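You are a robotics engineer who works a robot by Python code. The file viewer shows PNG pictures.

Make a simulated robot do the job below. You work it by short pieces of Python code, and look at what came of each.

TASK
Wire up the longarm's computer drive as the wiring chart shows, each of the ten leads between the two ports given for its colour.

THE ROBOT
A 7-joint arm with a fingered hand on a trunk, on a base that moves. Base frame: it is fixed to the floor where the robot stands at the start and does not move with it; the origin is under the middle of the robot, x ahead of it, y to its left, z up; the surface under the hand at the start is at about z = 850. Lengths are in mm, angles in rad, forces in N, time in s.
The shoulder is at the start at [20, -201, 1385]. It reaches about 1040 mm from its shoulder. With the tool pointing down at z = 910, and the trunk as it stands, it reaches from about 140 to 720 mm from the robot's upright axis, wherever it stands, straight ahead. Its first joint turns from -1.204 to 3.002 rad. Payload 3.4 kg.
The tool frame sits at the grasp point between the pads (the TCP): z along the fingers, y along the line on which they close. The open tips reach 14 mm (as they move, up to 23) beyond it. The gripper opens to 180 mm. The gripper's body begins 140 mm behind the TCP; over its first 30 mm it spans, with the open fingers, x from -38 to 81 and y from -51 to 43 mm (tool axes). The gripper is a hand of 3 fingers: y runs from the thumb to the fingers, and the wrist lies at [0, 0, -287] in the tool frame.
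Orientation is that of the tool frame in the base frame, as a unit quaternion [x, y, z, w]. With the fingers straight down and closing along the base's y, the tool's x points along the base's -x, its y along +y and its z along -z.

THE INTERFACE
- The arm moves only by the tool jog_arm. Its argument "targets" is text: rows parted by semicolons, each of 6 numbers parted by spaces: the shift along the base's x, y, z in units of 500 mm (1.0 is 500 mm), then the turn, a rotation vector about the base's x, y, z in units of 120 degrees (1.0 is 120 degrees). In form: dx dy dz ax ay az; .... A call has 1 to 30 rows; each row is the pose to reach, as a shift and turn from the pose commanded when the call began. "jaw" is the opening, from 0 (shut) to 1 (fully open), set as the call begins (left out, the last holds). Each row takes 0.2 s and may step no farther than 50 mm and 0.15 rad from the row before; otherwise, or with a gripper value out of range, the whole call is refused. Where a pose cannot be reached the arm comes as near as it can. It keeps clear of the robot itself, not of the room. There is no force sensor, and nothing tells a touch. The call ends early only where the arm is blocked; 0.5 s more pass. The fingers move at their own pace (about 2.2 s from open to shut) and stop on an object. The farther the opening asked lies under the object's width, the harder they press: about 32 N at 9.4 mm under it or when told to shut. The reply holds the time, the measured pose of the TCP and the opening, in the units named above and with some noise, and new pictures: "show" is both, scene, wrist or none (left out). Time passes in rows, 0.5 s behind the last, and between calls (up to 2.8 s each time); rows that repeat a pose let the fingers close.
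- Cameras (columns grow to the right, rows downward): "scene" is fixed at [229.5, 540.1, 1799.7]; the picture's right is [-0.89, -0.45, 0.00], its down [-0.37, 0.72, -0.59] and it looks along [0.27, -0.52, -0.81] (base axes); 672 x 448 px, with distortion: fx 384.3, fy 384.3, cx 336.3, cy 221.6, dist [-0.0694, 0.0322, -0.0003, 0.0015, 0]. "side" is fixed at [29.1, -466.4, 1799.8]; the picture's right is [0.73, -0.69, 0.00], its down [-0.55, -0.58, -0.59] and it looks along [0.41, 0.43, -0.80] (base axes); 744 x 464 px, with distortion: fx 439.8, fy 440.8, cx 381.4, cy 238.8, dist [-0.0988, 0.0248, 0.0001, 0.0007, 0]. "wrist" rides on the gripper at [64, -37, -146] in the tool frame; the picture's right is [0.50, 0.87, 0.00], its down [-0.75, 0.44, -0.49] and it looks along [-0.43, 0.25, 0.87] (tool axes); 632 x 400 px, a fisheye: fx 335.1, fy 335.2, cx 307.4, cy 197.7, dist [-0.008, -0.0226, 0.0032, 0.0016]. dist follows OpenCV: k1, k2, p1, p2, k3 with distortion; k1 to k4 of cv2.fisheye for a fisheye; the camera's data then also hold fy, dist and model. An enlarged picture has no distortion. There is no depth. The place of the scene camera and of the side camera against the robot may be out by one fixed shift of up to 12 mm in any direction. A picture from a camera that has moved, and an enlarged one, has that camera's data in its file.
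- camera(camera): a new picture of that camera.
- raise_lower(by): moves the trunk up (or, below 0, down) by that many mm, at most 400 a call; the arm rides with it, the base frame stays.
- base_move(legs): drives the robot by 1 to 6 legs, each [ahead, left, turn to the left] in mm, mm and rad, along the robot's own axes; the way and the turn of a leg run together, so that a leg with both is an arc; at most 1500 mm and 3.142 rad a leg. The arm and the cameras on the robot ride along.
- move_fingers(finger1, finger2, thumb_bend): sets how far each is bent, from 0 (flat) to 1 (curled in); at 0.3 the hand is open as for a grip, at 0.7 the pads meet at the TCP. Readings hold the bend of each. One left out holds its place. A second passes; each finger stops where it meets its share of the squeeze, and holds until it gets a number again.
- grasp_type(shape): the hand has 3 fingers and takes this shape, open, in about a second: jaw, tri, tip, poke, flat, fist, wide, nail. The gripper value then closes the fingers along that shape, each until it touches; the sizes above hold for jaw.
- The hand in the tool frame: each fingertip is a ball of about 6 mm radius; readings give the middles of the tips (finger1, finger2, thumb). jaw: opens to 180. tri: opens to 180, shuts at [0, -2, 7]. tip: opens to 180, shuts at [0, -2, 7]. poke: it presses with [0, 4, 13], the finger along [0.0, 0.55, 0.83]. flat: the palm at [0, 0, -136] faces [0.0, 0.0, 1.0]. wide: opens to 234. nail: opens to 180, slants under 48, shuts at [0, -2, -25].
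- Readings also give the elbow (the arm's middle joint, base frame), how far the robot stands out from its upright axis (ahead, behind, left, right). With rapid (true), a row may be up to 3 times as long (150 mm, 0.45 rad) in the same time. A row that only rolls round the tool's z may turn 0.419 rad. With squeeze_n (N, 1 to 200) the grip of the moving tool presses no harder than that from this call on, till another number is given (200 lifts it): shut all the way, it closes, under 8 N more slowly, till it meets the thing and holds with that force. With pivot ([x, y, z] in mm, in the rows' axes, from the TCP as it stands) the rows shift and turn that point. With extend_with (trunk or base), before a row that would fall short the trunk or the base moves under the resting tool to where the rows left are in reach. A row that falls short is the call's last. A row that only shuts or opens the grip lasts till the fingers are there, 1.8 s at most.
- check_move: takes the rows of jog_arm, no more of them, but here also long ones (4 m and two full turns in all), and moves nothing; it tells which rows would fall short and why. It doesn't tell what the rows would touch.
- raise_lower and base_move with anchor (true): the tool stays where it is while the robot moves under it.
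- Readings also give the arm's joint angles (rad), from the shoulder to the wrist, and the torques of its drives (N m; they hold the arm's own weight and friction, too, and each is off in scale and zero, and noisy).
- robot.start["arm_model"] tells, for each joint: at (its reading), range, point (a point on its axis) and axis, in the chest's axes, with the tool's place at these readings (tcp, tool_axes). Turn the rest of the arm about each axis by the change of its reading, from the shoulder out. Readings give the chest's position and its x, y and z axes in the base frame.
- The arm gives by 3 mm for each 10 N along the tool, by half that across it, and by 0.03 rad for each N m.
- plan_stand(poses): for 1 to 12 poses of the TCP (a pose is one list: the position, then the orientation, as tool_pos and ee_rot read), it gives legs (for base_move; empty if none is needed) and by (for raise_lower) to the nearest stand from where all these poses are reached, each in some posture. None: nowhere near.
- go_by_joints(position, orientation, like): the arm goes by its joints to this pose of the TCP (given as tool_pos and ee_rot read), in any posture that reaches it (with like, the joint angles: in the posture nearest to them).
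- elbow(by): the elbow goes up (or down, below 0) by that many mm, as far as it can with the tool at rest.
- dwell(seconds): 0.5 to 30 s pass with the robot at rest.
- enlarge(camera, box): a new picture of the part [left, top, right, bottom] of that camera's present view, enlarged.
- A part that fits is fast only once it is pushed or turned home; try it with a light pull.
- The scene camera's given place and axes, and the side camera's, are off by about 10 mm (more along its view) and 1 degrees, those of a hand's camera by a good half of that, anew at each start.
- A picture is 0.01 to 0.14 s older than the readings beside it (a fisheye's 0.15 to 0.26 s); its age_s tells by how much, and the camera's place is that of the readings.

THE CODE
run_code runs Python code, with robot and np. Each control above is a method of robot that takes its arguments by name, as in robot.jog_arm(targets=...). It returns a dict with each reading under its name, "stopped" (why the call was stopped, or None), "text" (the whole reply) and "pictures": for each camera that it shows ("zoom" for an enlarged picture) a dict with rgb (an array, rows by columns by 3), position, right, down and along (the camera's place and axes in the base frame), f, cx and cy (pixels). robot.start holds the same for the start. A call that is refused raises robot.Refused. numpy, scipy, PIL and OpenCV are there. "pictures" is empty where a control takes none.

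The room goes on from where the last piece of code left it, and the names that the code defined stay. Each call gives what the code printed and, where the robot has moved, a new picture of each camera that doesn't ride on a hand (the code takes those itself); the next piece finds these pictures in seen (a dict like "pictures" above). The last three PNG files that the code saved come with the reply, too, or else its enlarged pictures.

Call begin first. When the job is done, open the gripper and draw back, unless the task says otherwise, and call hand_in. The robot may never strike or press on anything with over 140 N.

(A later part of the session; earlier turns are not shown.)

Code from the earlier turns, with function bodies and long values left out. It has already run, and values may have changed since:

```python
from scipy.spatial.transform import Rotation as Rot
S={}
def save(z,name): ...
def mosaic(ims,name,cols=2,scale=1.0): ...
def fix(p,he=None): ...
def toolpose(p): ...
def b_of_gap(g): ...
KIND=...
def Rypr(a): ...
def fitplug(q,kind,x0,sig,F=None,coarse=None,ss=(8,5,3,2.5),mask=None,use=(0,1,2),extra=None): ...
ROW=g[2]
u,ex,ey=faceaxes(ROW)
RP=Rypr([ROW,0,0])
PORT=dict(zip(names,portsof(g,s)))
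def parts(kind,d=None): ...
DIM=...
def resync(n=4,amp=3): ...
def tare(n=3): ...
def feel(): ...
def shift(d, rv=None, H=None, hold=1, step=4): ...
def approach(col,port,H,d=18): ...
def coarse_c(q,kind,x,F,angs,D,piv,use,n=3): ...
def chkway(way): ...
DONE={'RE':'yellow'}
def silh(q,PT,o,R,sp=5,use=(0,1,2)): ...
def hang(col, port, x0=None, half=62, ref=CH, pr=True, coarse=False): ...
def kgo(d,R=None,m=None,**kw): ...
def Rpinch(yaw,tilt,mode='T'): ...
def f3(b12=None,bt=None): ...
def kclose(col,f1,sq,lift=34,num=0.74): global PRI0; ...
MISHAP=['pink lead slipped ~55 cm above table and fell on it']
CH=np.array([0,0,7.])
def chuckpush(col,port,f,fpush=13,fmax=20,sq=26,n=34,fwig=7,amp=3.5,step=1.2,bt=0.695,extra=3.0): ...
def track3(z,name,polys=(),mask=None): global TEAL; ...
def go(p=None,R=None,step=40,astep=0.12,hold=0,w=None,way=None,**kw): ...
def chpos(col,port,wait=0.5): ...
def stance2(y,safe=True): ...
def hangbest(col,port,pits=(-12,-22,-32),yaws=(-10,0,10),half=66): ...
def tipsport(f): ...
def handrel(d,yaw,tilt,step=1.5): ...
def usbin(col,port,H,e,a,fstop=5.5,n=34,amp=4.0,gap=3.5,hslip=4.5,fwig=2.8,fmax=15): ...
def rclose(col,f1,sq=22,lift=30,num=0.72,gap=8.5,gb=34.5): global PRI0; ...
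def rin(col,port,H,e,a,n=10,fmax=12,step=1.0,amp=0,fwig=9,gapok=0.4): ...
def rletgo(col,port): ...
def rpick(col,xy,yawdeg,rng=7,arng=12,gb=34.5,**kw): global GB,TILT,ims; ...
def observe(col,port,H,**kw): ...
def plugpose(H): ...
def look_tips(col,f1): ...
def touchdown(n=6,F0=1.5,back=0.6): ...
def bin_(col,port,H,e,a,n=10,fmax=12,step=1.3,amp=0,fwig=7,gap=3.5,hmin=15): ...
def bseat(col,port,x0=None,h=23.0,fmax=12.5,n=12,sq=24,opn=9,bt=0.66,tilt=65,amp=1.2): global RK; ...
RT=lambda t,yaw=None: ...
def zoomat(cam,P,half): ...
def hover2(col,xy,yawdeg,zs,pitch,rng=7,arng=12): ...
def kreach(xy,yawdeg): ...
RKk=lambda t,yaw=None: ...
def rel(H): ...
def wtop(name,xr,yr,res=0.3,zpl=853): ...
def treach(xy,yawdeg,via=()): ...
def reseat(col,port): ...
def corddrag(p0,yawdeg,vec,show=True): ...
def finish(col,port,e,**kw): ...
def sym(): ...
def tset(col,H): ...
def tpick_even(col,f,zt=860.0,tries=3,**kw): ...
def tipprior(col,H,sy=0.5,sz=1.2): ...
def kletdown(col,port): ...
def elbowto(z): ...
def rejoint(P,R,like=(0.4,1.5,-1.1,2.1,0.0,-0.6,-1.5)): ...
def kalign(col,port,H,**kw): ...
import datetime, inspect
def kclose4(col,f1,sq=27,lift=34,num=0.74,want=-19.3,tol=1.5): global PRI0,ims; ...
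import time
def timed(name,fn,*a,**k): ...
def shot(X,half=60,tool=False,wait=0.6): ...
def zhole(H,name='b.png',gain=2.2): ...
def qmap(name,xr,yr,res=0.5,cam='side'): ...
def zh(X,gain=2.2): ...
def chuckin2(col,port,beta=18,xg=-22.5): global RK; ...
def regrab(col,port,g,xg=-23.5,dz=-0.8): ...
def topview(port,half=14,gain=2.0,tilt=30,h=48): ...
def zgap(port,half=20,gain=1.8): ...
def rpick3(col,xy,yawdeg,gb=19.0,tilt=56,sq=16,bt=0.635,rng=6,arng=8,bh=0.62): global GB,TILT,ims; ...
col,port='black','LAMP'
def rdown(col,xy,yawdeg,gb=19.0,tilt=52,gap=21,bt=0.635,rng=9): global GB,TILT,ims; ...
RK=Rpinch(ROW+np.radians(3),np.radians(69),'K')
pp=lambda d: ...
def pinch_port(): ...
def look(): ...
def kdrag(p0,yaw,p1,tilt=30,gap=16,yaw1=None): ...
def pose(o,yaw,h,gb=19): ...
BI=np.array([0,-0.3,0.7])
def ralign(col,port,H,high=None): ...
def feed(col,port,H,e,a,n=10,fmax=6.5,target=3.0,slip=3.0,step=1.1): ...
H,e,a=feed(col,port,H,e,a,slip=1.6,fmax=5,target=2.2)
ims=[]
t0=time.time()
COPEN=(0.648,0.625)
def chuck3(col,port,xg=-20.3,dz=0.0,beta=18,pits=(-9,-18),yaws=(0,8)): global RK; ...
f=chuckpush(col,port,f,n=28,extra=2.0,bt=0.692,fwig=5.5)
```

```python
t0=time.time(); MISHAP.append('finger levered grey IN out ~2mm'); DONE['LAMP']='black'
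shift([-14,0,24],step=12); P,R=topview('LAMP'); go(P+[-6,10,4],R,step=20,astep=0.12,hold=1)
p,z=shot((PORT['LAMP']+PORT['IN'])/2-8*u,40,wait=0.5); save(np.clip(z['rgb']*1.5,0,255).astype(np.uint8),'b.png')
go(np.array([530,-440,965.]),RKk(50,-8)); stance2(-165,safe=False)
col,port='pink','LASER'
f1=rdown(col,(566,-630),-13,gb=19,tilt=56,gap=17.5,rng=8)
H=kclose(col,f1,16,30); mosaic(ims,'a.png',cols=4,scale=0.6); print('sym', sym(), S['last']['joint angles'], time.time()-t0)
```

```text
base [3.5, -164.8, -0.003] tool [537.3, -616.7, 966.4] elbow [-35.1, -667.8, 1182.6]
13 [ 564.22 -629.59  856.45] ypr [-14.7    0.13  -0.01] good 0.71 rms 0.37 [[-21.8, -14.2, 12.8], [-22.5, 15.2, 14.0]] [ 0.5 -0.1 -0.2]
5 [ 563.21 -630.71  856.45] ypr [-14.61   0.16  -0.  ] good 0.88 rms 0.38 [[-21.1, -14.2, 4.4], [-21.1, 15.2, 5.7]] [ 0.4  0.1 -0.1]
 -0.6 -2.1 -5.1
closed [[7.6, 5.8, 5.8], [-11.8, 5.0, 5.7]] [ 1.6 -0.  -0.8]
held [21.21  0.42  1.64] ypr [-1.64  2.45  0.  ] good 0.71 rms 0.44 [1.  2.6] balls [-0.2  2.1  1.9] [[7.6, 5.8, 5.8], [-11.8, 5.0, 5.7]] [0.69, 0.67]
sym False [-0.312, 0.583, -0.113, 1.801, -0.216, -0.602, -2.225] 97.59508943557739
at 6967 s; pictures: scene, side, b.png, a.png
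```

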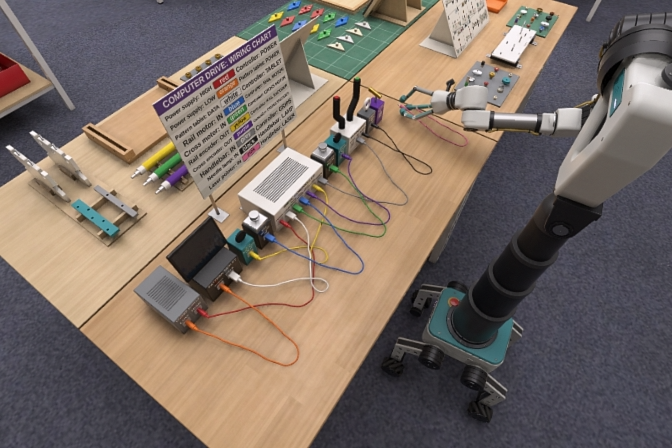

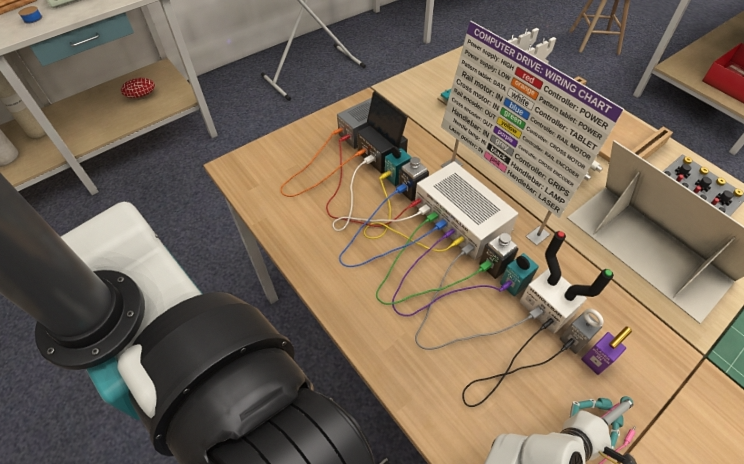

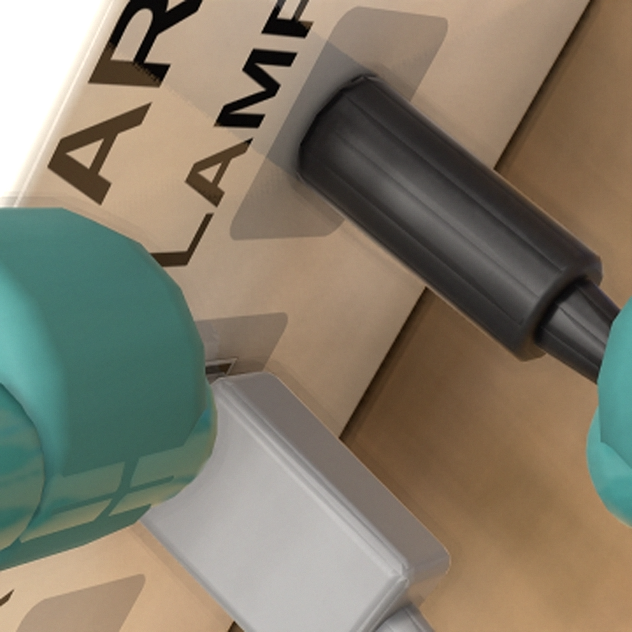

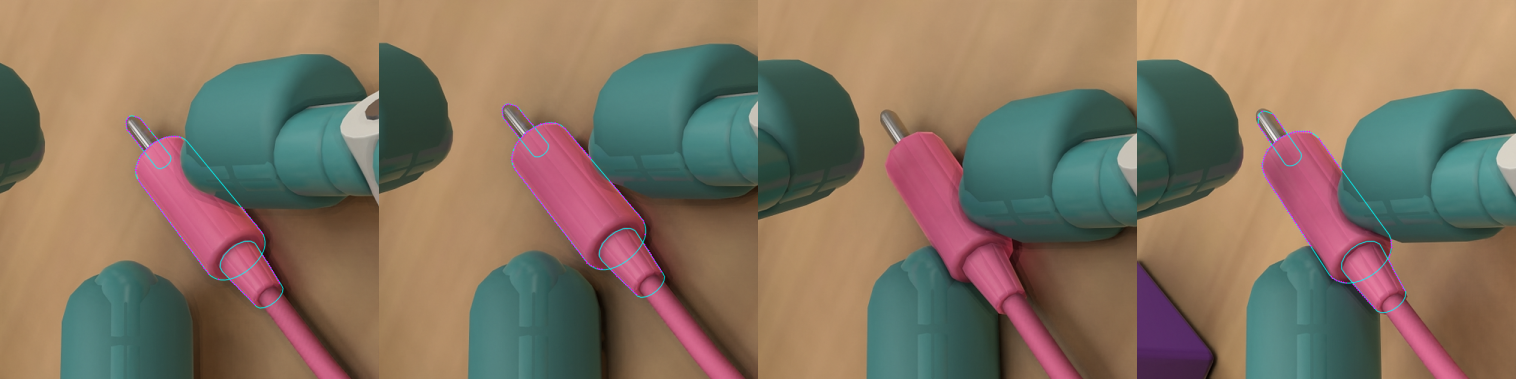

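```python
t0=time.time()
R=RKk(56,-6); go(np.array([525,-615,935.]),R,step=12); stance2(100,safe=False); print(S['last']['fingertips'])
H,e,a=ralign(col,port,H); save(H['im'],'c.png')
H,e,a=feed(col,port,H,e,a,n=12,slip=1.8,fmax=6,target=6,step=1.4); print(time.time()-t0)
```

```text
base [-1.2, 98.2, 0.0] tool [522.7, -343.6, 936.3] elbow [-70.2, -367.3, 1157.3]
[[7.6, 5.8, 5.8], [-11.8, 5.0, 5.7], [-0.3, -22.3, 7.1]]
e [-5.35  1.03  2.75] ang [-0.5 -2.6  0. ] hand 22.4 [2.  0.5] [-1.9 -0.1] g 0.75 ncc 0.86 F [-0.8  0.1  0.1]
e [-4.2   0.09  0.32] ang [ 0.2 -0.3 -0.2] hand 22.4 [2.1 0.5] [-1.9 -0.3] g 0.76 ncc 0.90 F [ 1.3 -0.4 -0.5]
e [-2.67 -0.33  0.79] ang [ 0.2 -0.3 -0.2] hand 22.4 [2.  0.5] [-1.9 -0.3] g 0.77 ncc 0.88 F [ 2.9 -0.6 -1. ]
[[8.4, 5.7, 6.1], [-11.8, 5.0, 5.7], [-0.3, -22.3, 7.1]]
 [-0.7 -0.7 1.3 a0,-0 h22.4 z0.6 F0.2 w20.2] [-0.2 -0.8 0.7 a0,-0 h22.4 z0.6 F-0.7 w20.2] [0.9 -0.4 0.3 a0,0 h22.4 z0.6 F-0.1 w20.2] [2.2 0.1 -0.1 a1,1 h22.1 z0.5 F0.7 w20.2] [2.6 0.1 -0.0 a0,1 h21.8 z0.5 F1.6 w20.2] [3.0 -0.1 0.1 a1,0 h20.9 z0.5 F3.5 w20.6] [3.4 -0.1 0.2 a1,1 h20.5 z0.5 F3.4 w20.6]
tips in port [[-30.4, -10.9, 1.5], [-31.8, 9.7, 1.0], [-14.2, -1.5, 24.1]] ray [ 0.7   0.37 -0.61] [ 6.3 -0.9 -1. ]
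164.2463858127594
at 6994 s; pictures: scene, side, c.png, a.png, b.png
```

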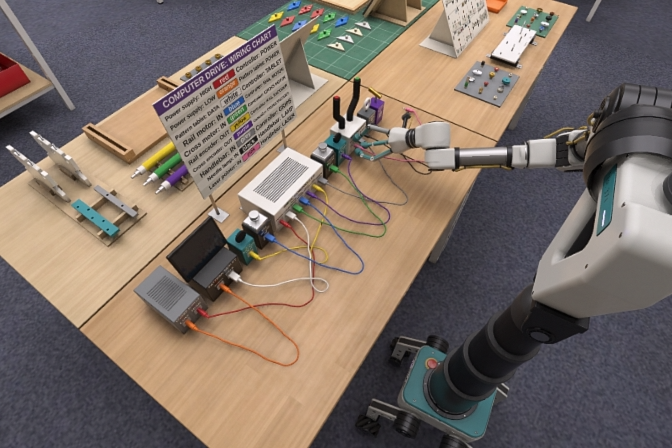

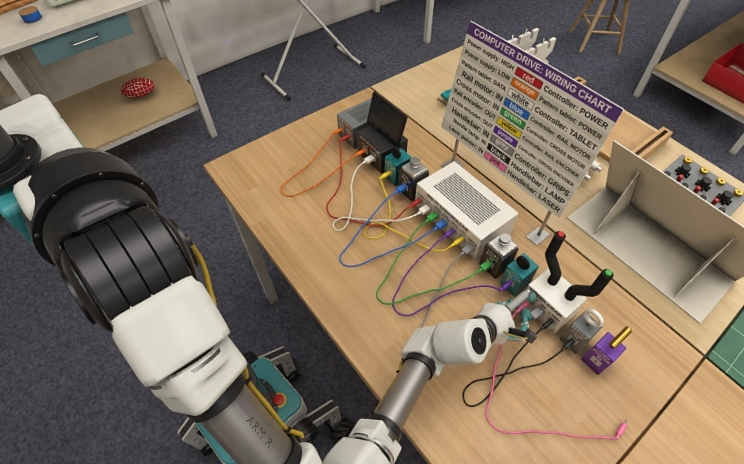

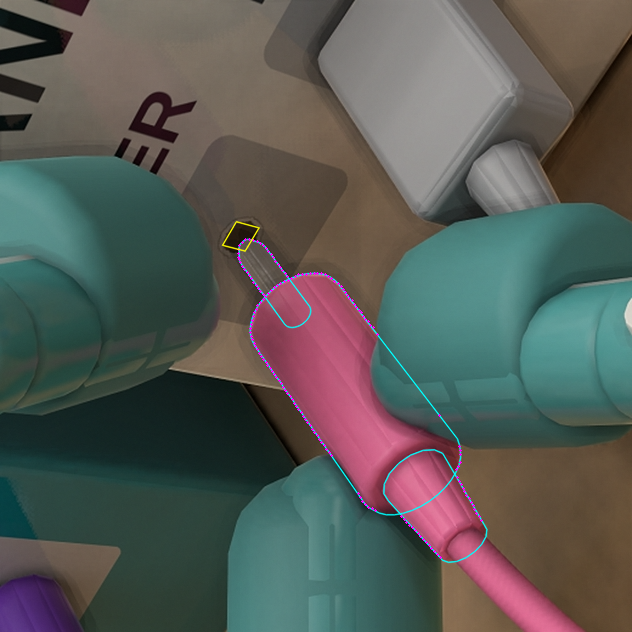

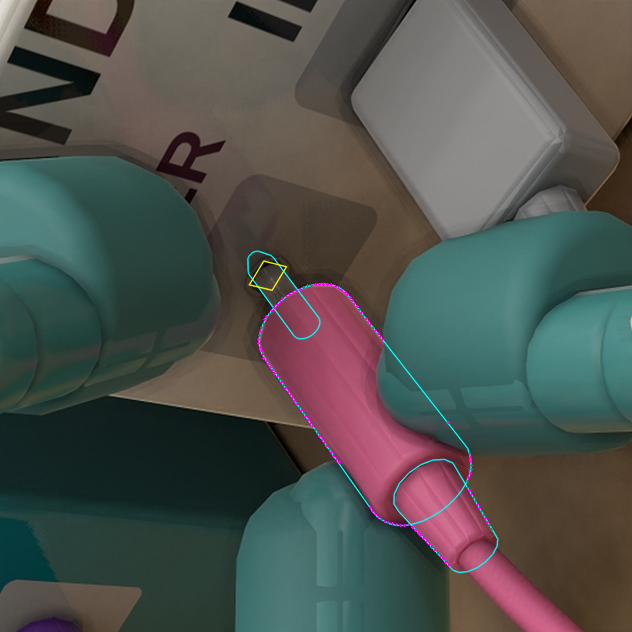

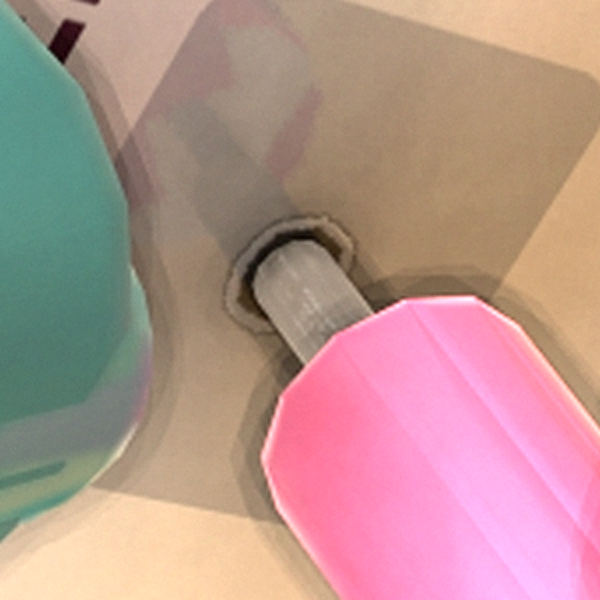

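```python
t0=time.time()
_chpos_img=chpos; ZD={'rgb':np.zeros((632,632,3),np.uint8)}
def chpos(col,port,wait=0.5):
    r=S['last']; tp=np.array(r['tool_pos']); tR=Rot.from_quat(r['ee_rot']); X=S['X']
    c=np.array(r['fingertips']).mean(0); m=RP.inv().apply(tp+tR.apply(CH)-X); m2=RP.inv().apply(tp+tR.apply([c[0]*0.5,c[1],CH[2]])-X)
    return np.r_[m[0],m2[1:]],ZD,1.0
shift([0.7,1.5,0]); shift([0.7,-2.6,0]); shift([0.3,1.1,-1.4]); print(np.round(feel(),1),S['last']['fingertips'][:2]); shift([-0.3,0,-1.3])
f3(0.654); shift([-9,0,3],step=4); COPEN=(0.65,0.625); f3(*COPEN)
f=chuck3(col,port,xg=-21,pits=(-6,-13),yaws=(3,)); print(time.time()-t0)
f=chuckpush(col,port,f,n=34,extra=2.5,bt=0.692,fwig=5.5,step=1.4); print(time.time()-t0)
```

```text
[ 4.7 -0.6 -0.3] [[7.8, 6.8, 5.7], [-11.7, 6.7, 6.2]]
tip [ 3.6 -0.2  0.3] ang [ 1.8 -2.7 -0.5] tips [[-27.7, -15.4, 0.8], [-27.3, 14.1, 1.2], [-8.2, -0.7, 26.7]] g 0.90
tip [ 3.9 -0.2  0.2] ang [ 1.3 -3.8 -0.9] tips [[-34.0, -13.9, -4.4], [-33.8, 15.7, -4.2], [-22.4, 0.4, 25.3]] g 0.90
move [10.3 -0.6 -2.3]
49.44790482521057
grip [[8.0, 7.2, 6.0], [-6.9, 4.3, 5.2], [0.2, -9.6, 8.5]] [-0.3  0.5 -3.4]
gap0 9.8  [2.3 -1.2 0.1|-1,-3] [2.6 -0.9 -0.2|2,-3] [1.6 -0.7 -1.3|5,-4] [1.8 -0.7 -1.2|6,-4] [3.7 -1.2 -1.4|2,-1] [6.2 -0.8 0.9|6,-3] [7.2 1.0 0.9|7,-4] [7.0 1.1 0.9|8,-3] [7.8 0.6 -1.1|11,-5] [8.7 -1.0 -2.1|8,-3] [9.5 1.4 0.2|13,-5] [9.9 0.4 0.4|9,-3] [11.8 -0.5 -1.7|13,-4] [11.6 -1.0 -1.1|10,-3] [14.1 0.8 1.2|13,-4]
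[[8.1, 8.7, 6.5], [-7.1, 7.4, 5.7], [0.8, -8.3, 7.2]]
depth 13.9 ang [0.3 0.3 0.1] tips [[-35.9, -15.0, -1.6], [-35.9, 16.7, -1.8], [-25.4, 0.4, 29.9]] g 0.97 ncc 0.87 F [-1.9 -0.  -0.1]
GAP -0.2
162.8021514415741
at 7024 s; pictures: scene, side, b.png, c.png, a.png
```

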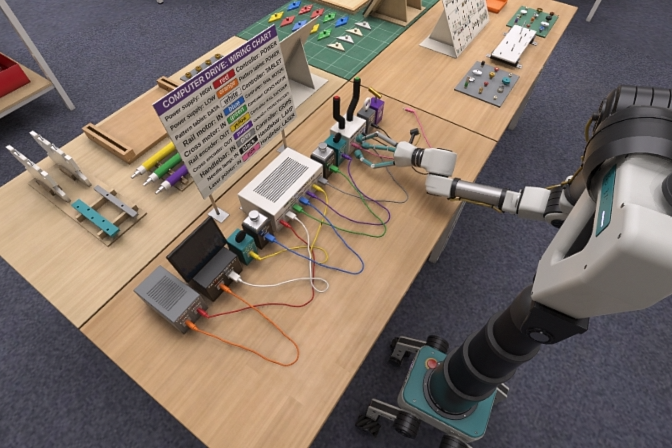

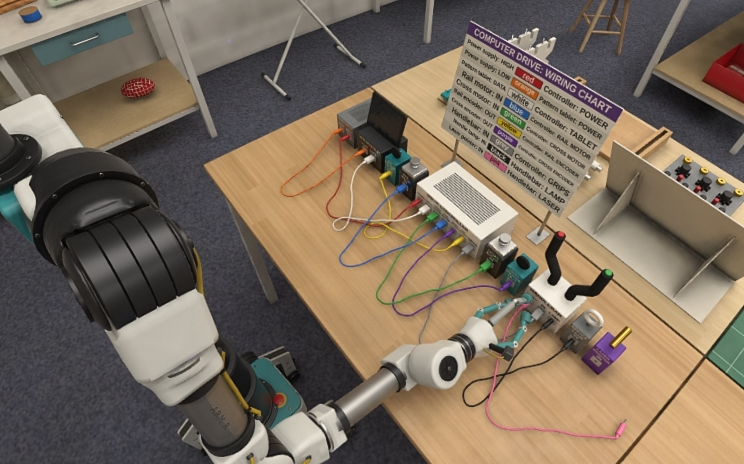

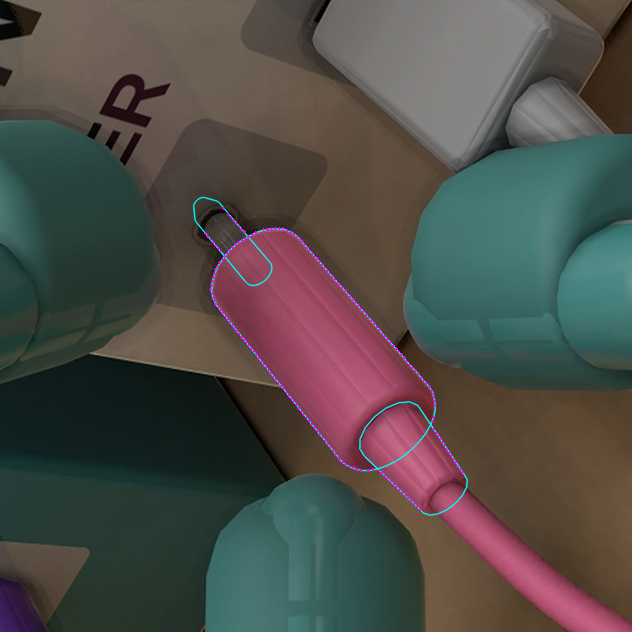

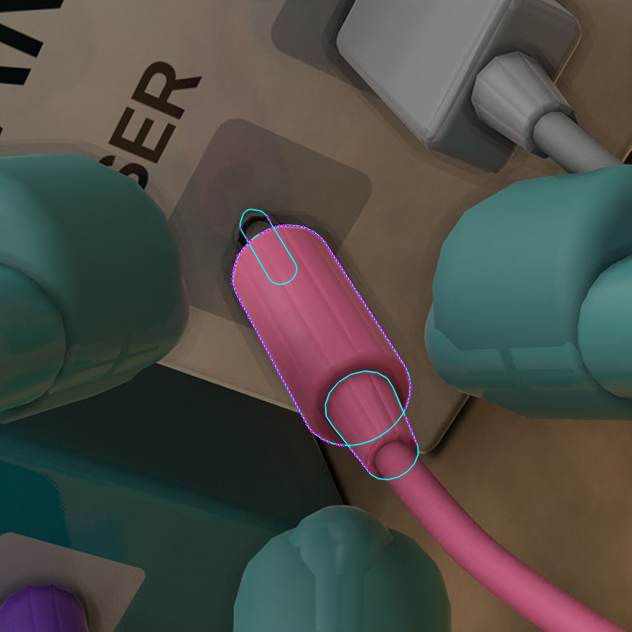

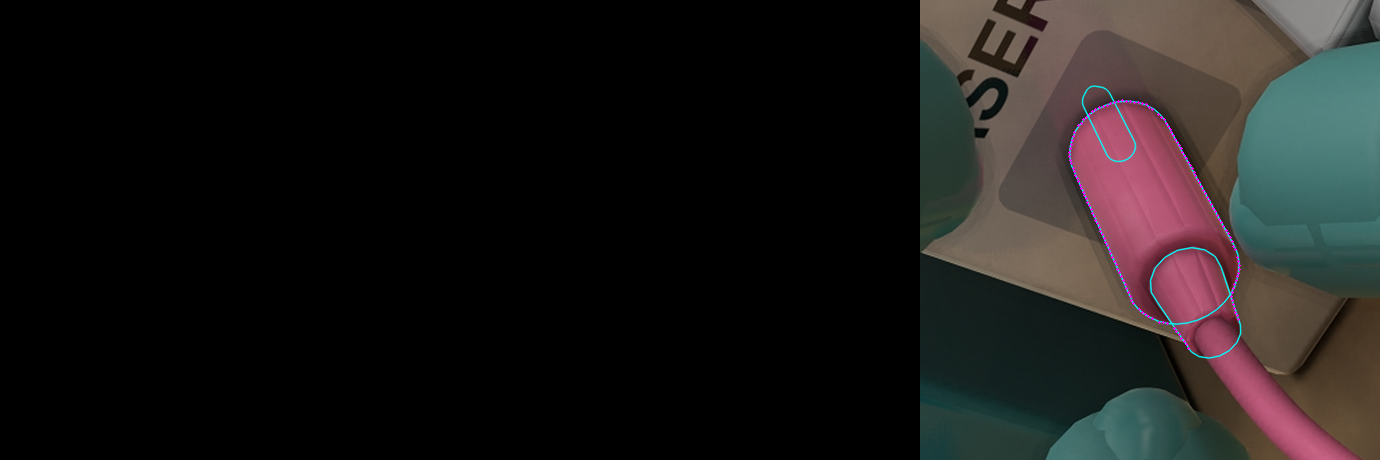

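```python
t0=time.time(); DONE['LASER']='pink gap0'
def forkfast(col,port,x0,fmax=16,zz=1.0,beta=25,n=14,b=0.697):
    global RK
    RK=Rpinch(ROW,np.radians(90-beta),'K'); l=DIM[KIND[col]]['l']; m12=np.array([0,4.2,7.]); x0=np.array(x0,float)
    f3(0.66,0.60); kgo([x0[0]-28-14,0,zz+26],m=m12,step=14); kgo([x0[0]-28-13,0,zz+6],m=m12,step=7,hold=1)
    f=hang(col,port,x0,half=58,coarse=True); ims=[f['im'][100:560,100:560]]; assert f['good']>0.4
    if l-f['depth']<0.2: save(ims[0],'a.png'); shift([-3,0,20],step=10); return f
    tp,tR=toolpose(f['z']); m=RP.inv().apply(tp+tR.apply(m12)-f['X']); rear=f['x'][:3]+Rypr(f['x'][3:]).apply([-34,0,0])
    shift([f['x'][0]-28-8.5-m[0],rear[1]-m[1],rear[2]+zz-m[2]]); f3(b); tare(1); hit=0
    for i in range(n):
        shift([1.8 if hit==0 else 1.0,0.5*(-1)**i*(hit>0),0.15]); F=feel(); r=S['last']; m=RP.inv().apply(np.array(r['tool_pos'])+Rot.from_quat(r['ee_rot']).apply(np.mean(r['fingertips'][:2],0))-f['X']); print('[%.1f %.1f %.1f F%.0f]'%(*m,F[0]),end=' ')
        hit+=F[0]>10
        if F[0]>fmax or m[0]>-31 or hit>=5 or abs(m[2])>4.5: break
    shift([-5,0,0],step=2.5); f3(0.66); shift([-11,0,9]); S['hx']=np.zeros(6); f=hang(col,port,half=55,coarse=True); ims.append(f['im'][100:560,100:560]); print('GAP %.1f'%(l-f['depth'])); mosaic(ims,'a.png',cols=2); return f
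shift([-12,0,26],step=12)
f=forkfast('grey','IN',[-2.5,0,0,0,0,0]); print(time.time()-t0)
shift([-10,0,30],step=15); go(np.array([520,-400,975.]),RKk(54,-6)); qmap('b.png',(300,660),(-760,-480),0.6,'scene'); print(time.time()-t0)
```

```text
depth 7.2 ang [ 3.6 -4.3 -0.2] tips [[-41.9, 23.1, 8.7], [-40.2, 50.4, 7.1], [-23.5, 35.5, 39.5]] g 0.92 ncc 0.99 F [-4.1 -1.7  2.5]
[-41.5 12.1 -2.3 F6] [-41.3 13.3 -2.7 F11] [-41.5 13.3 -2.7 F11] [-41.3 13.7 -3.0 F14] [-41.8 14.1 -3.4 F13] [-42.0 14.0 -3.6 F17] depth 7.3 ang [ 1.2 -7.   0.4] tips [[-38.9, -4.2, 8.9], [-43.2, 27.1, 3.8], [-24.0, 5.2, 42.5]] g 0.20 ncc 0.91 F [-18.4  -1.    4.9]
GAP 1.7
87.5975193977356
97.78310942649841
at 7044 s; pictures: scene, side, a.png, b.png
```

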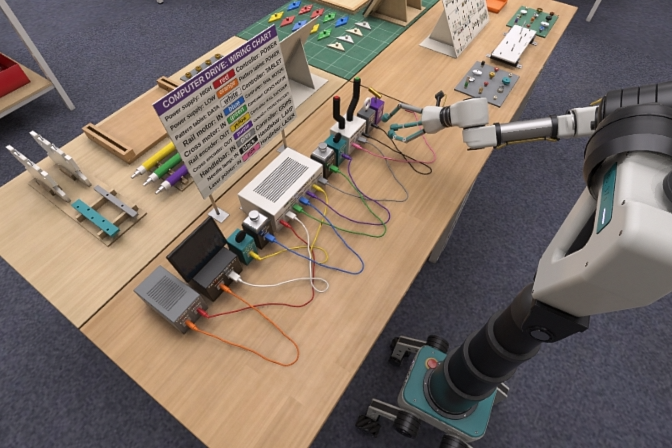

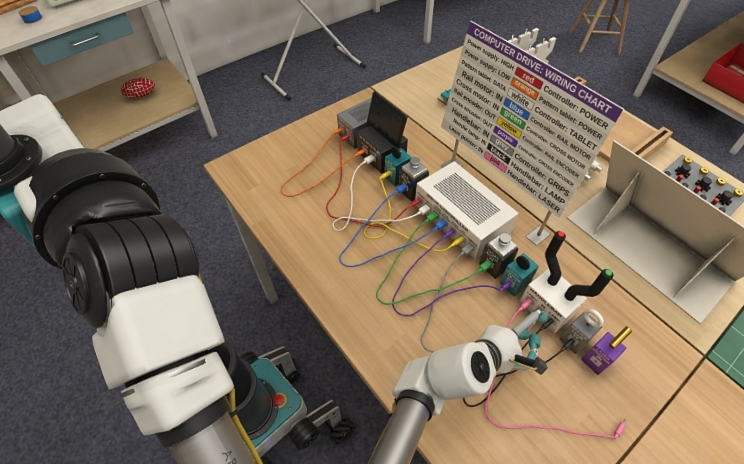

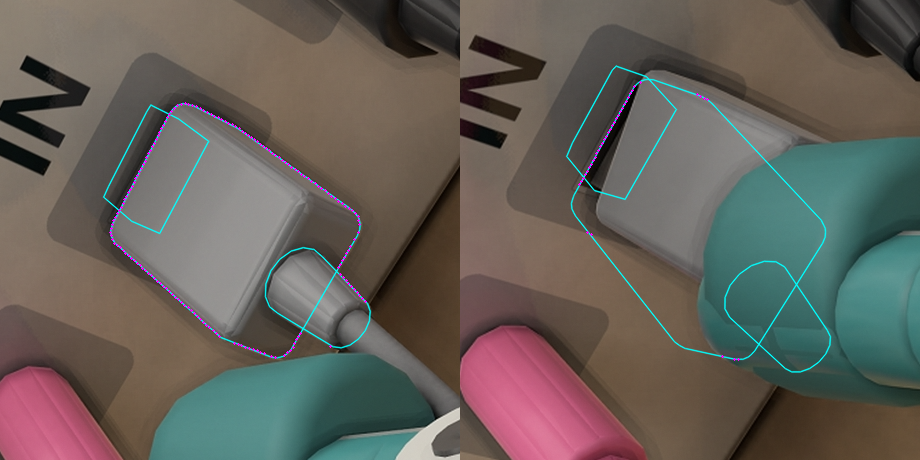

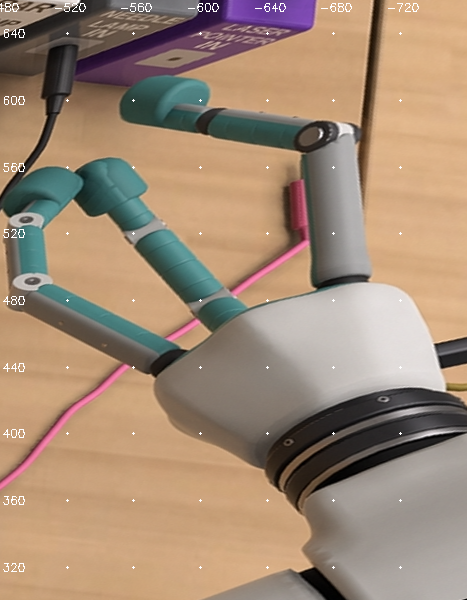

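```python
t0=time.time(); MISHAP.append('finger pushed grey IN sideways ~18 N (wrong target)')
col,port='grey','IN'
f=forkfast('grey','IN',[-2.0,0,0,0,0,0]); print(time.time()-t0,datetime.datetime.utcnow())
```

```text
depth 3.8 ang [1.8 9.2 0.9] tips [[-39.6, -10.7, -2.1], [-38.6, 15.8, -3.3], [-29.6, 2.7, 31.8]] g 0.19 ncc 0.90 F [-13.4   8.    3.6]
Traceback (most recent call last):
  File "code479", line 3, in <module>
    f=forkfast('grey','IN',[-2.0,0,0,0,0,0]); print(time.time()-t0,datetime.datetime.utcnow())
  File "code478", line 6, in forkfast
    f=hang(col,port,x0,half=58,coarse=True); ims=[f['im'][100:560,100:560]]; assert f['good']>0.4
                                                                                    ^^^^^^^^^^^^^
AssertionError
at 7048 s; pictures: scene, side, 14695_zoom.png
```

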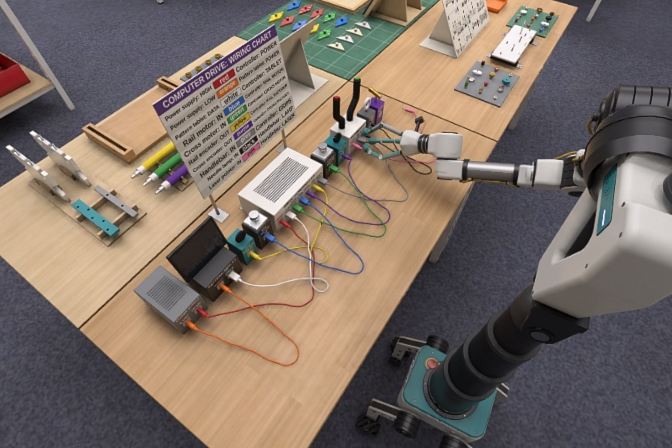

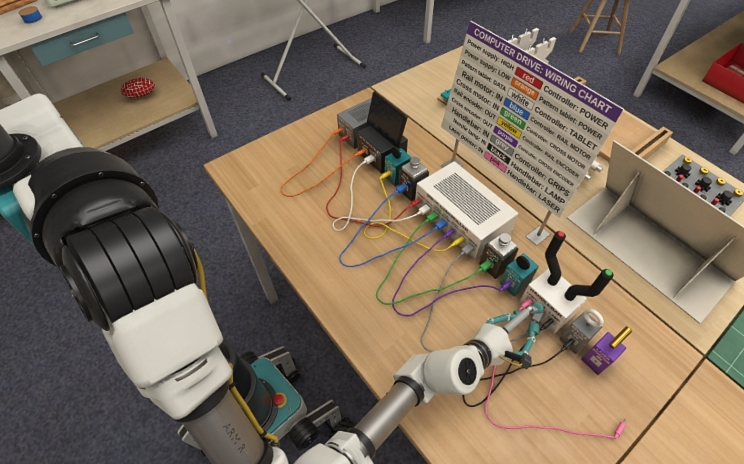

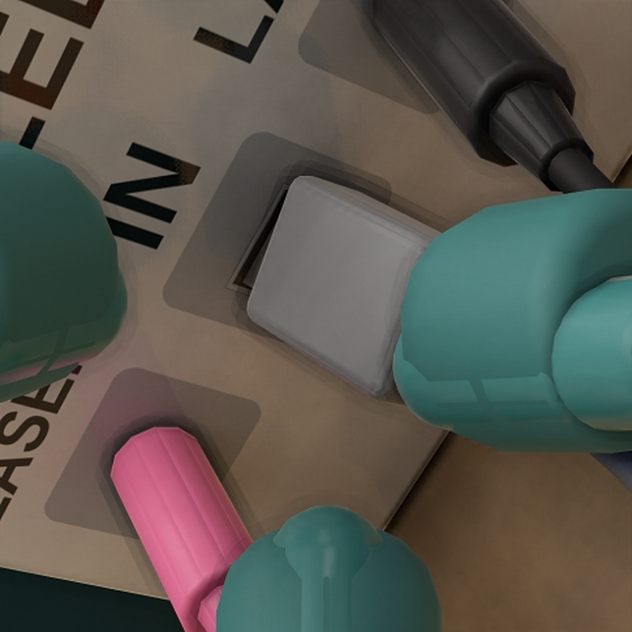

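```python
t0=time.time()
shift([-8,-4,16],step=8); tare(1); l=DIM['usba']['l']; p,z=shot(PORT[port]-18*u,60,wait=0); q=fix(z)
X,sc,vis=track3(z,port,silh(q,parts('usba'),PORT[port]+RP.apply([-4,-1,0]),RP*Rypr([0.2,0.1,0]))[3]); best=None
for yw in (5,13,21):
    for pit in (-12,-4):
        x0=np.r_[-4*Rypr(np.radians([yw,pit,0])).apply([1,0,0]),np.radians([yw,pit,0])]
        st=coarse_c(q,'usba',x0,(X,RP),[np.radians([a,b,0]) for a in (-3,0,3) for b in (-3,0,3)],np.array([[a,b,0] for a in np.arange(-3,3.1,1) for b in (-1,0,1)]),l,(0,2),n=1)
        g=fitplug(q,'usba',st[0],[10,1,.6,.3,.3,.1],F=(X,RP),use=(0,2),ss=(6,4,2.5))
        if best is None or g['good']>best['good']: best=g
print(np.round(best['x'][:3],1),np.round(np.degrees(best['x'][3:]),1),best['good'],sc,l,time.time()-t0); save(best['im'],'a.png')
```

```text
[-4.8 -1.2 -1.3] [19.6 11.3  1.1] 0.5367647058823529 0.9777237772941589 9.05 12.38447642326355
at 7050 s; pictures: scene, side, a.png
```

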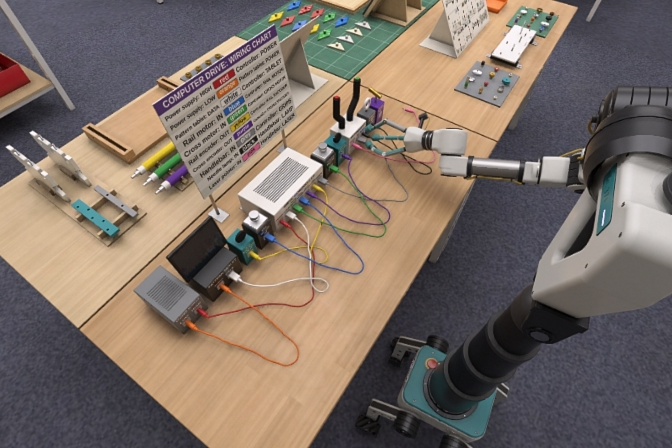

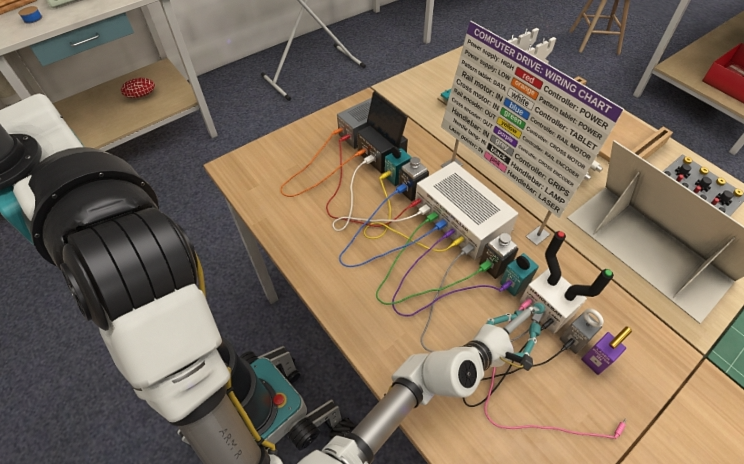

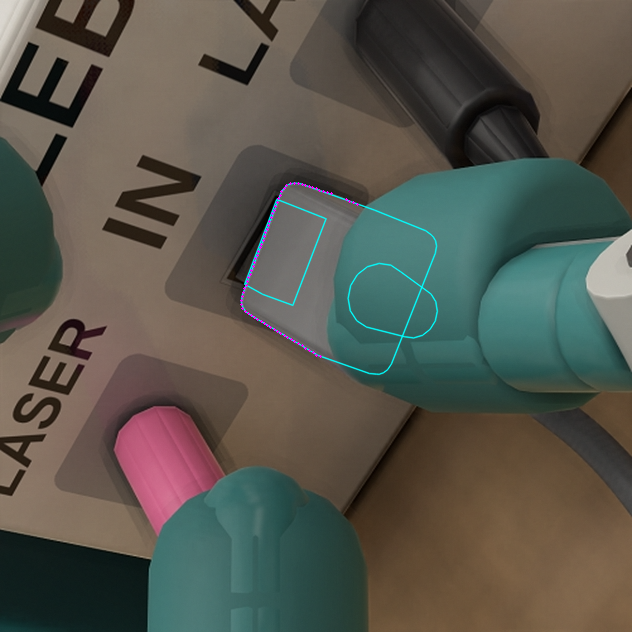

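```python
t0=time.time()
shift([0,-17,0],step=9)
def gfit():
    p,z=shot(PORT[port]-18*u,60,wait=0.5); q=fix(z)
    X,sc,vis=track3(z,port,silh(q,parts('usba'),PORT[port]+RP.apply([-4,-1,0]),RP*Rypr([0.2,0.1,0]))[3]); best=None
    for yw in YW:
        for pit in (-8,0,8):
            x0=np.r_[-4*Rypr(np.radians([yw,pit,0])).apply([1,0,0]),np.radians([yw,pit,0])]
            st=coarse_c(q,'usba',x0,(X,RP),[np.radians([a,b,0]) for a in (-3,0,3) for b in (-3,0,3)],np.array([[a,b,0] for a in np.arange(-3,3.1,1) for b in (-1,0,1)]),l,(0,2),n=1)
            g=fitplug(q,'usba',st[0],[10,1,.6,.3,.3,.1],F=(X,RP),use=(0,2),ss=(6,4,2.5))
            if best is None or g['good']>best['good']: best=g
    best['X']=X; best['z']=z; tp,tR=toolpose(z)
    print(np.round(best['x'][:3],1),np.round(np.degrees(best['x'][3:]),1),'g %.2f'%best['good'],'tips port',np.round([RP.inv().apply(tp+tR.apply(t)-X) for t in S['last']['fingertips']],1).tolist()); save(best['im'],'a.png'); return best
YW=(10,20); g=gfit(); print(time.time()-t0)
```

```text
[-3.7 -1.2 -0.7] [15.9 -5.  -1.7] g 0.68 tips port [[-52.9, -32.8, 19.4], [-52.9, -7.0, 20.0], [-38.0, -20.1, 53.1]]
9.271620512008667
at 7051 s; pictures: scene, side, a.png
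```

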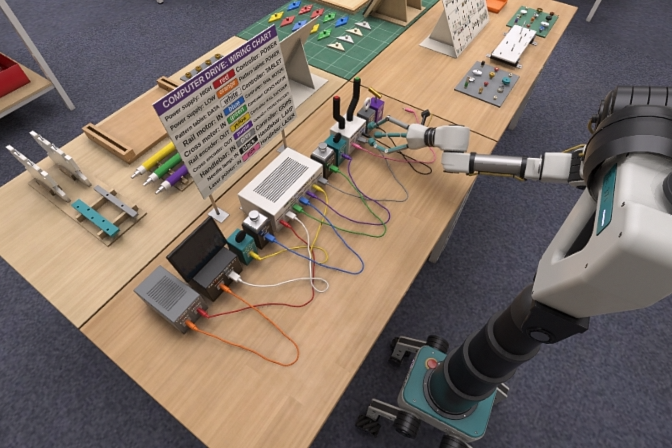

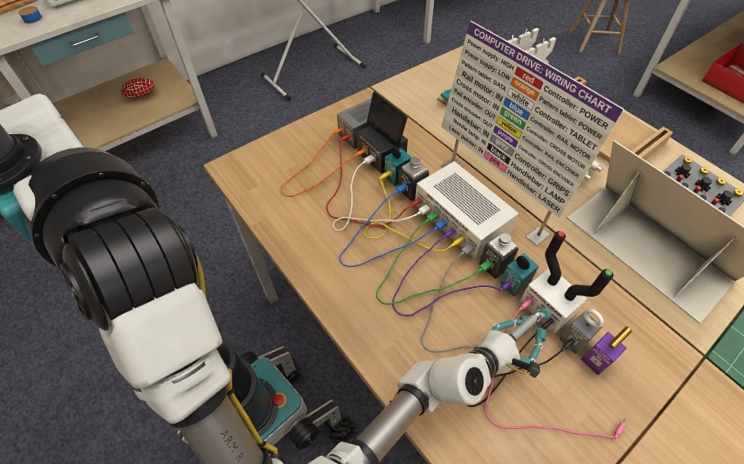

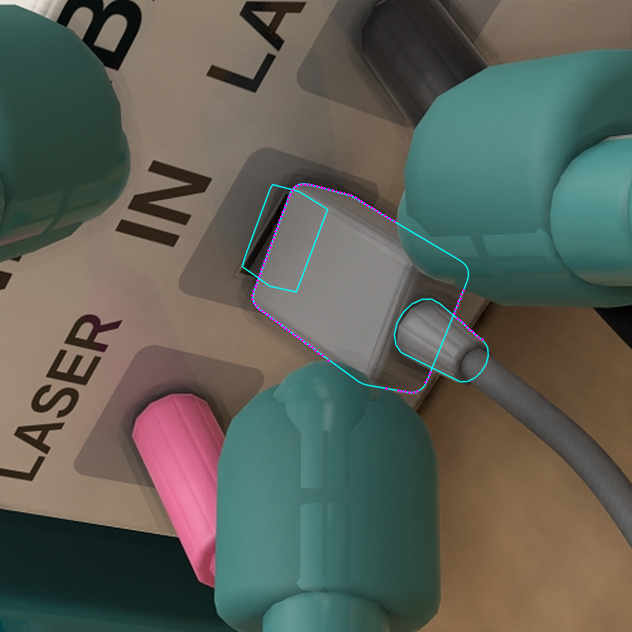

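```python
t0=time.time(); X=g['X']; m12=np.array([0,4.2,7.])
def tipm():
    r=S['last']; return RP.inv().apply(np.array(r['tool_pos'])+Rot.from_quat(r['ee_rot']).apply(np.mean(r['fingertips'][:2],0))-X)
f3(0.672); tp,tR=toolpose(g['z']); m=RP.inv().apply(tp+tR.apply(m12)-X)
shift(np.array([-44,-12.3,10])-m,step=7); shift([0,0,-12.7],step=5); go(hold=1,squeeze_n=20); f3(0.697); tare(1); print(np.round(tipm(),1))
for d in [(1.2,3.2,0.8),(0.8,3.2,0.8),(0.6,3.2,0.8),(0.8,3.0,0.8)]:
    shift(list(d)); print(np.round(tipm(),1),np.round(feel(),1),end=' ')
f=hang(col,port,[-3,0,0,0.03,-0.03,0],half=58,coarse=True); save(f['im'],'a.png'); print(time.time()-t0)
```

```text
[-42.3 -13.1  -2.5]
[-40.5 -11.4  -1.7] [ 1.3  1.3 -0.3] [-40.   -6.2  -1.6] [1.  1.  0.2] [-40.6  -1.2  -0.4] [-1.8  1.7  0.7] [-40.2  -2.1  -0.6] [-0.6  0.6  0.5] depth 3.9 ang [ 2.  -6.1 -0.3] tips [[-34.9, -7.2, 4.2], [-36.4, 8.7, 2.8], [-18.7, 0.8, 32.7]] g 0.61 ncc 0.92 F [-0.4  0.8  0.1]
56.24700927734375
at 7060 s; pictures: scene, side, a.png
```

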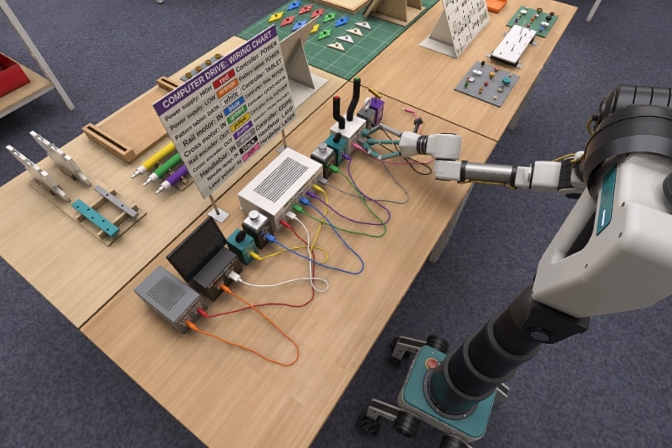

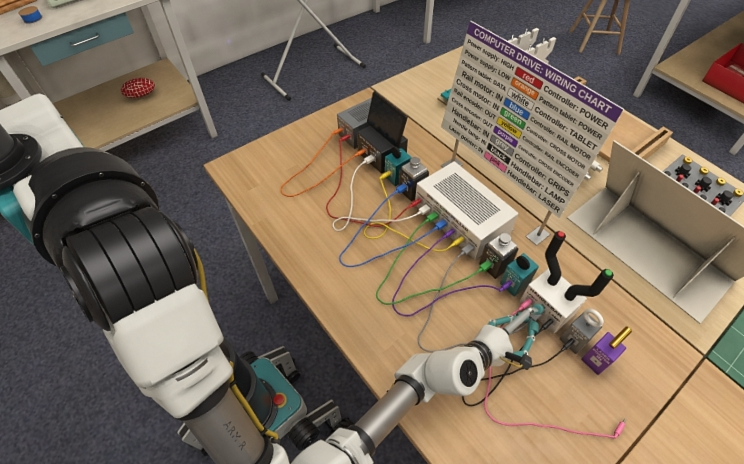

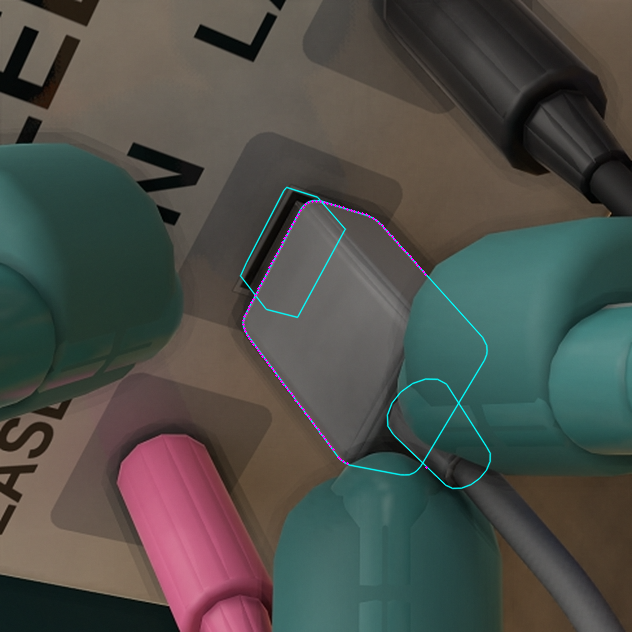

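```python
t0=time.time(); X=f['X']
f3(0.675); shift([-1.0,-0.6,-3.4]); f3(0.697); shift([1.2,0.3,1.6]); tare(1); hit=0
for i in range(13):
    shift([1.7 if hit==0 else 1.1,0.8*(-1)**i*(hit>0),0.45 if i<4 else 0.1]); F=feel(); m=tipm(); print('[%.1f %.1f %.1f F%.0f]'%(*m,F[0]),end=' '); hit+=F[0]>9
    if i%4==3 or F[0]>19:
        f=hang(col,port,half=58,coarse=True); X=f['X']; mz=f['tips'][:2,2].mean()
        if f['depth']>l-0.3 or F[0]>19 or abs(mz)>4.2: break
        shift([0,np.clip(0.4*np.radians(f['ang'][0])*36,-1,1),0])
ims=[f['im']]; shift([-5,0,0],step=2.5); f3(0.665); shift([-11,0,9]); f=hang(col,port,half=55,coarse=True); print('GAP %.1f'%(l-f['depth'])); mosaic(ims+[f['im']],'a.png',cols=2); print(time.time()-t0)
```

```text
[-42.2 -0.5 -1.8 F3] [-36.7 -1.4 -1.3 F2] [-37.4 -1.0 -1.1 F1] [-36.3 2.3 -1.0 F9] depth 4.3 ang [-1.6 -4.4  0.1] tips [[-33.7, -8.8, 2.4], [-32.6, 10.0, 1.9], [-17.6, -1.1, 30.9]] g 0.64 ncc 0.91 F [ 6.7 -0.6  0.9]
[-36.9 1.9 -0.4 F9] [-37.2 2.0 -2.2 F12] [-37.4 2.1 -2.7 F12] [-33.6 -0.5 -2.0 F11] depth 0.9 ang [ 8.3 13.3 -1. ] tips [[-25.5, -8.8, -9.8], [-25.4, 9.7, -7.9], [-19.8, 2.4, 22.7]] g 0.25 ncc 0.88 F [12.  -1.2  1.4]
depth 7.7 ang [ 3.8  1.3 -0.4] tips [[-44.7, -10.9, 5.0], [-44.5, 15.3, 5.2], [-30.5, 1.7, 38.6]] g 0.70 ncc 0.95 F [-3.2 -0.5  0.4]
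GAP 1.4
110.59864068031311
at 7076 s; pictures: scene, side, a.png
```

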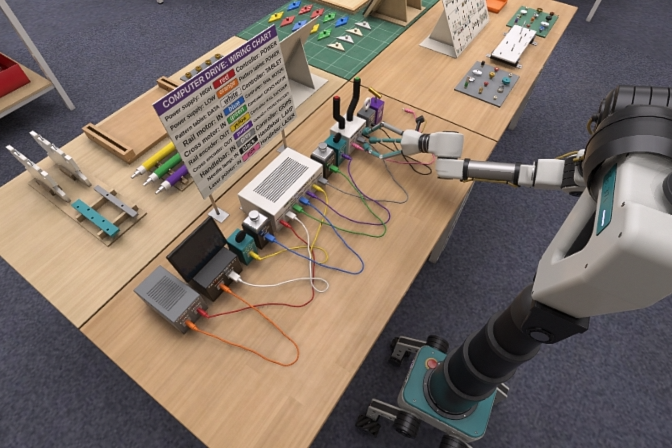

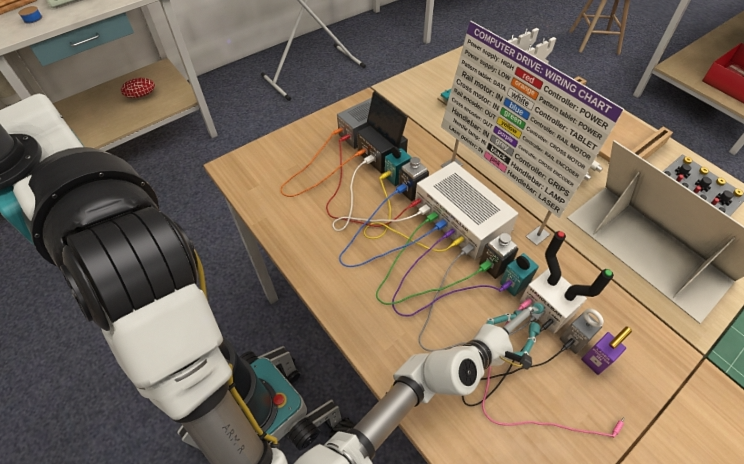

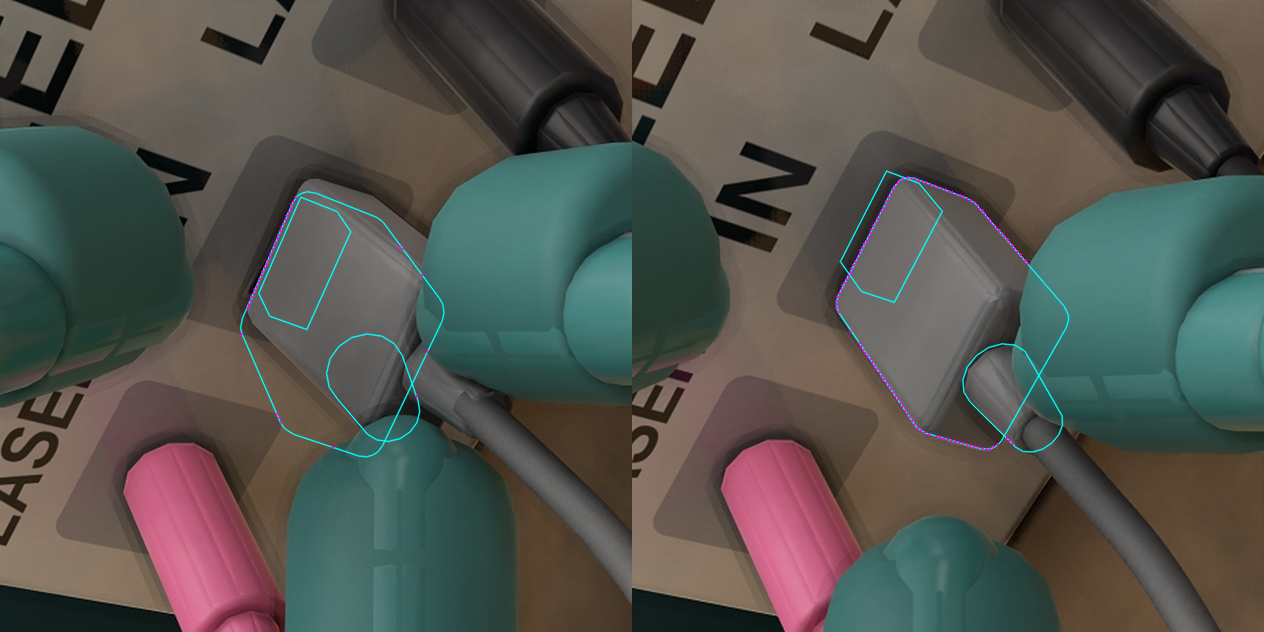

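```python
t0=time.time(); X=f['X']; tp,tR=toolpose(f['z']); m=RP.inv().apply(tp+tR.apply(m12)-X)
shift(np.array([-37.5,-1.8,1.2])-m,step=5); go(hold=1,squeeze_n=25); f3(0.697); shift([2.5,1.8,0.2]); tare(1); hit=0
for i in range(9):
    shift([1.9 if hit==0 else 1.3,[0.9,-0.9][i%2]*(hit>0),0.2]); F=feel(); m=tipm(); print('[%.1f %.1f %.1f F%.0f]'%(*m,F[0]),end=' '); hit+=F[0]>7
    if F[0]>14.5 or hit>=5 or m[0]>-30: break
shift([-6,0,0],step=3); f3(0.665); shift([-11,0,9]); S['hx']=np.zeros(6); f=hang(col,port,half=55,coarse=True); print('GAP %.1f'%(l-f['depth'])); save(f['im'],'a.png')
shift([-10,0,32],step=16); go(np.array([500,-400,985.]),RKk(54,-6)); qmap('b.png',(330,660),(-740,-480),0.6,'side'); print(time.time()-t0)
```

```text
[-34.0 1.2 -1.0 F5] [-33.2 -0.1 -2.6 F7] [-33.0 -0.8 -0.5 F7] [-32.9 -0.9 -0.5 F11] [-32.6 -1.1 -1.5 F12] [-33.6 0.5 -1.3 F11] depth 9.0 ang [0.2 0.8 0.8] tips [[-44.6, -12.3, 7.6], [-43.3, 14.3, 6.8], [-30.0, 0.8, 41.3]] g 0.69 ncc 0.97 F [-4.5  0.5  1.1]
GAP 0.0
78.496994972229
at 7091 s; pictures: scene, side, a.png, b.png
```

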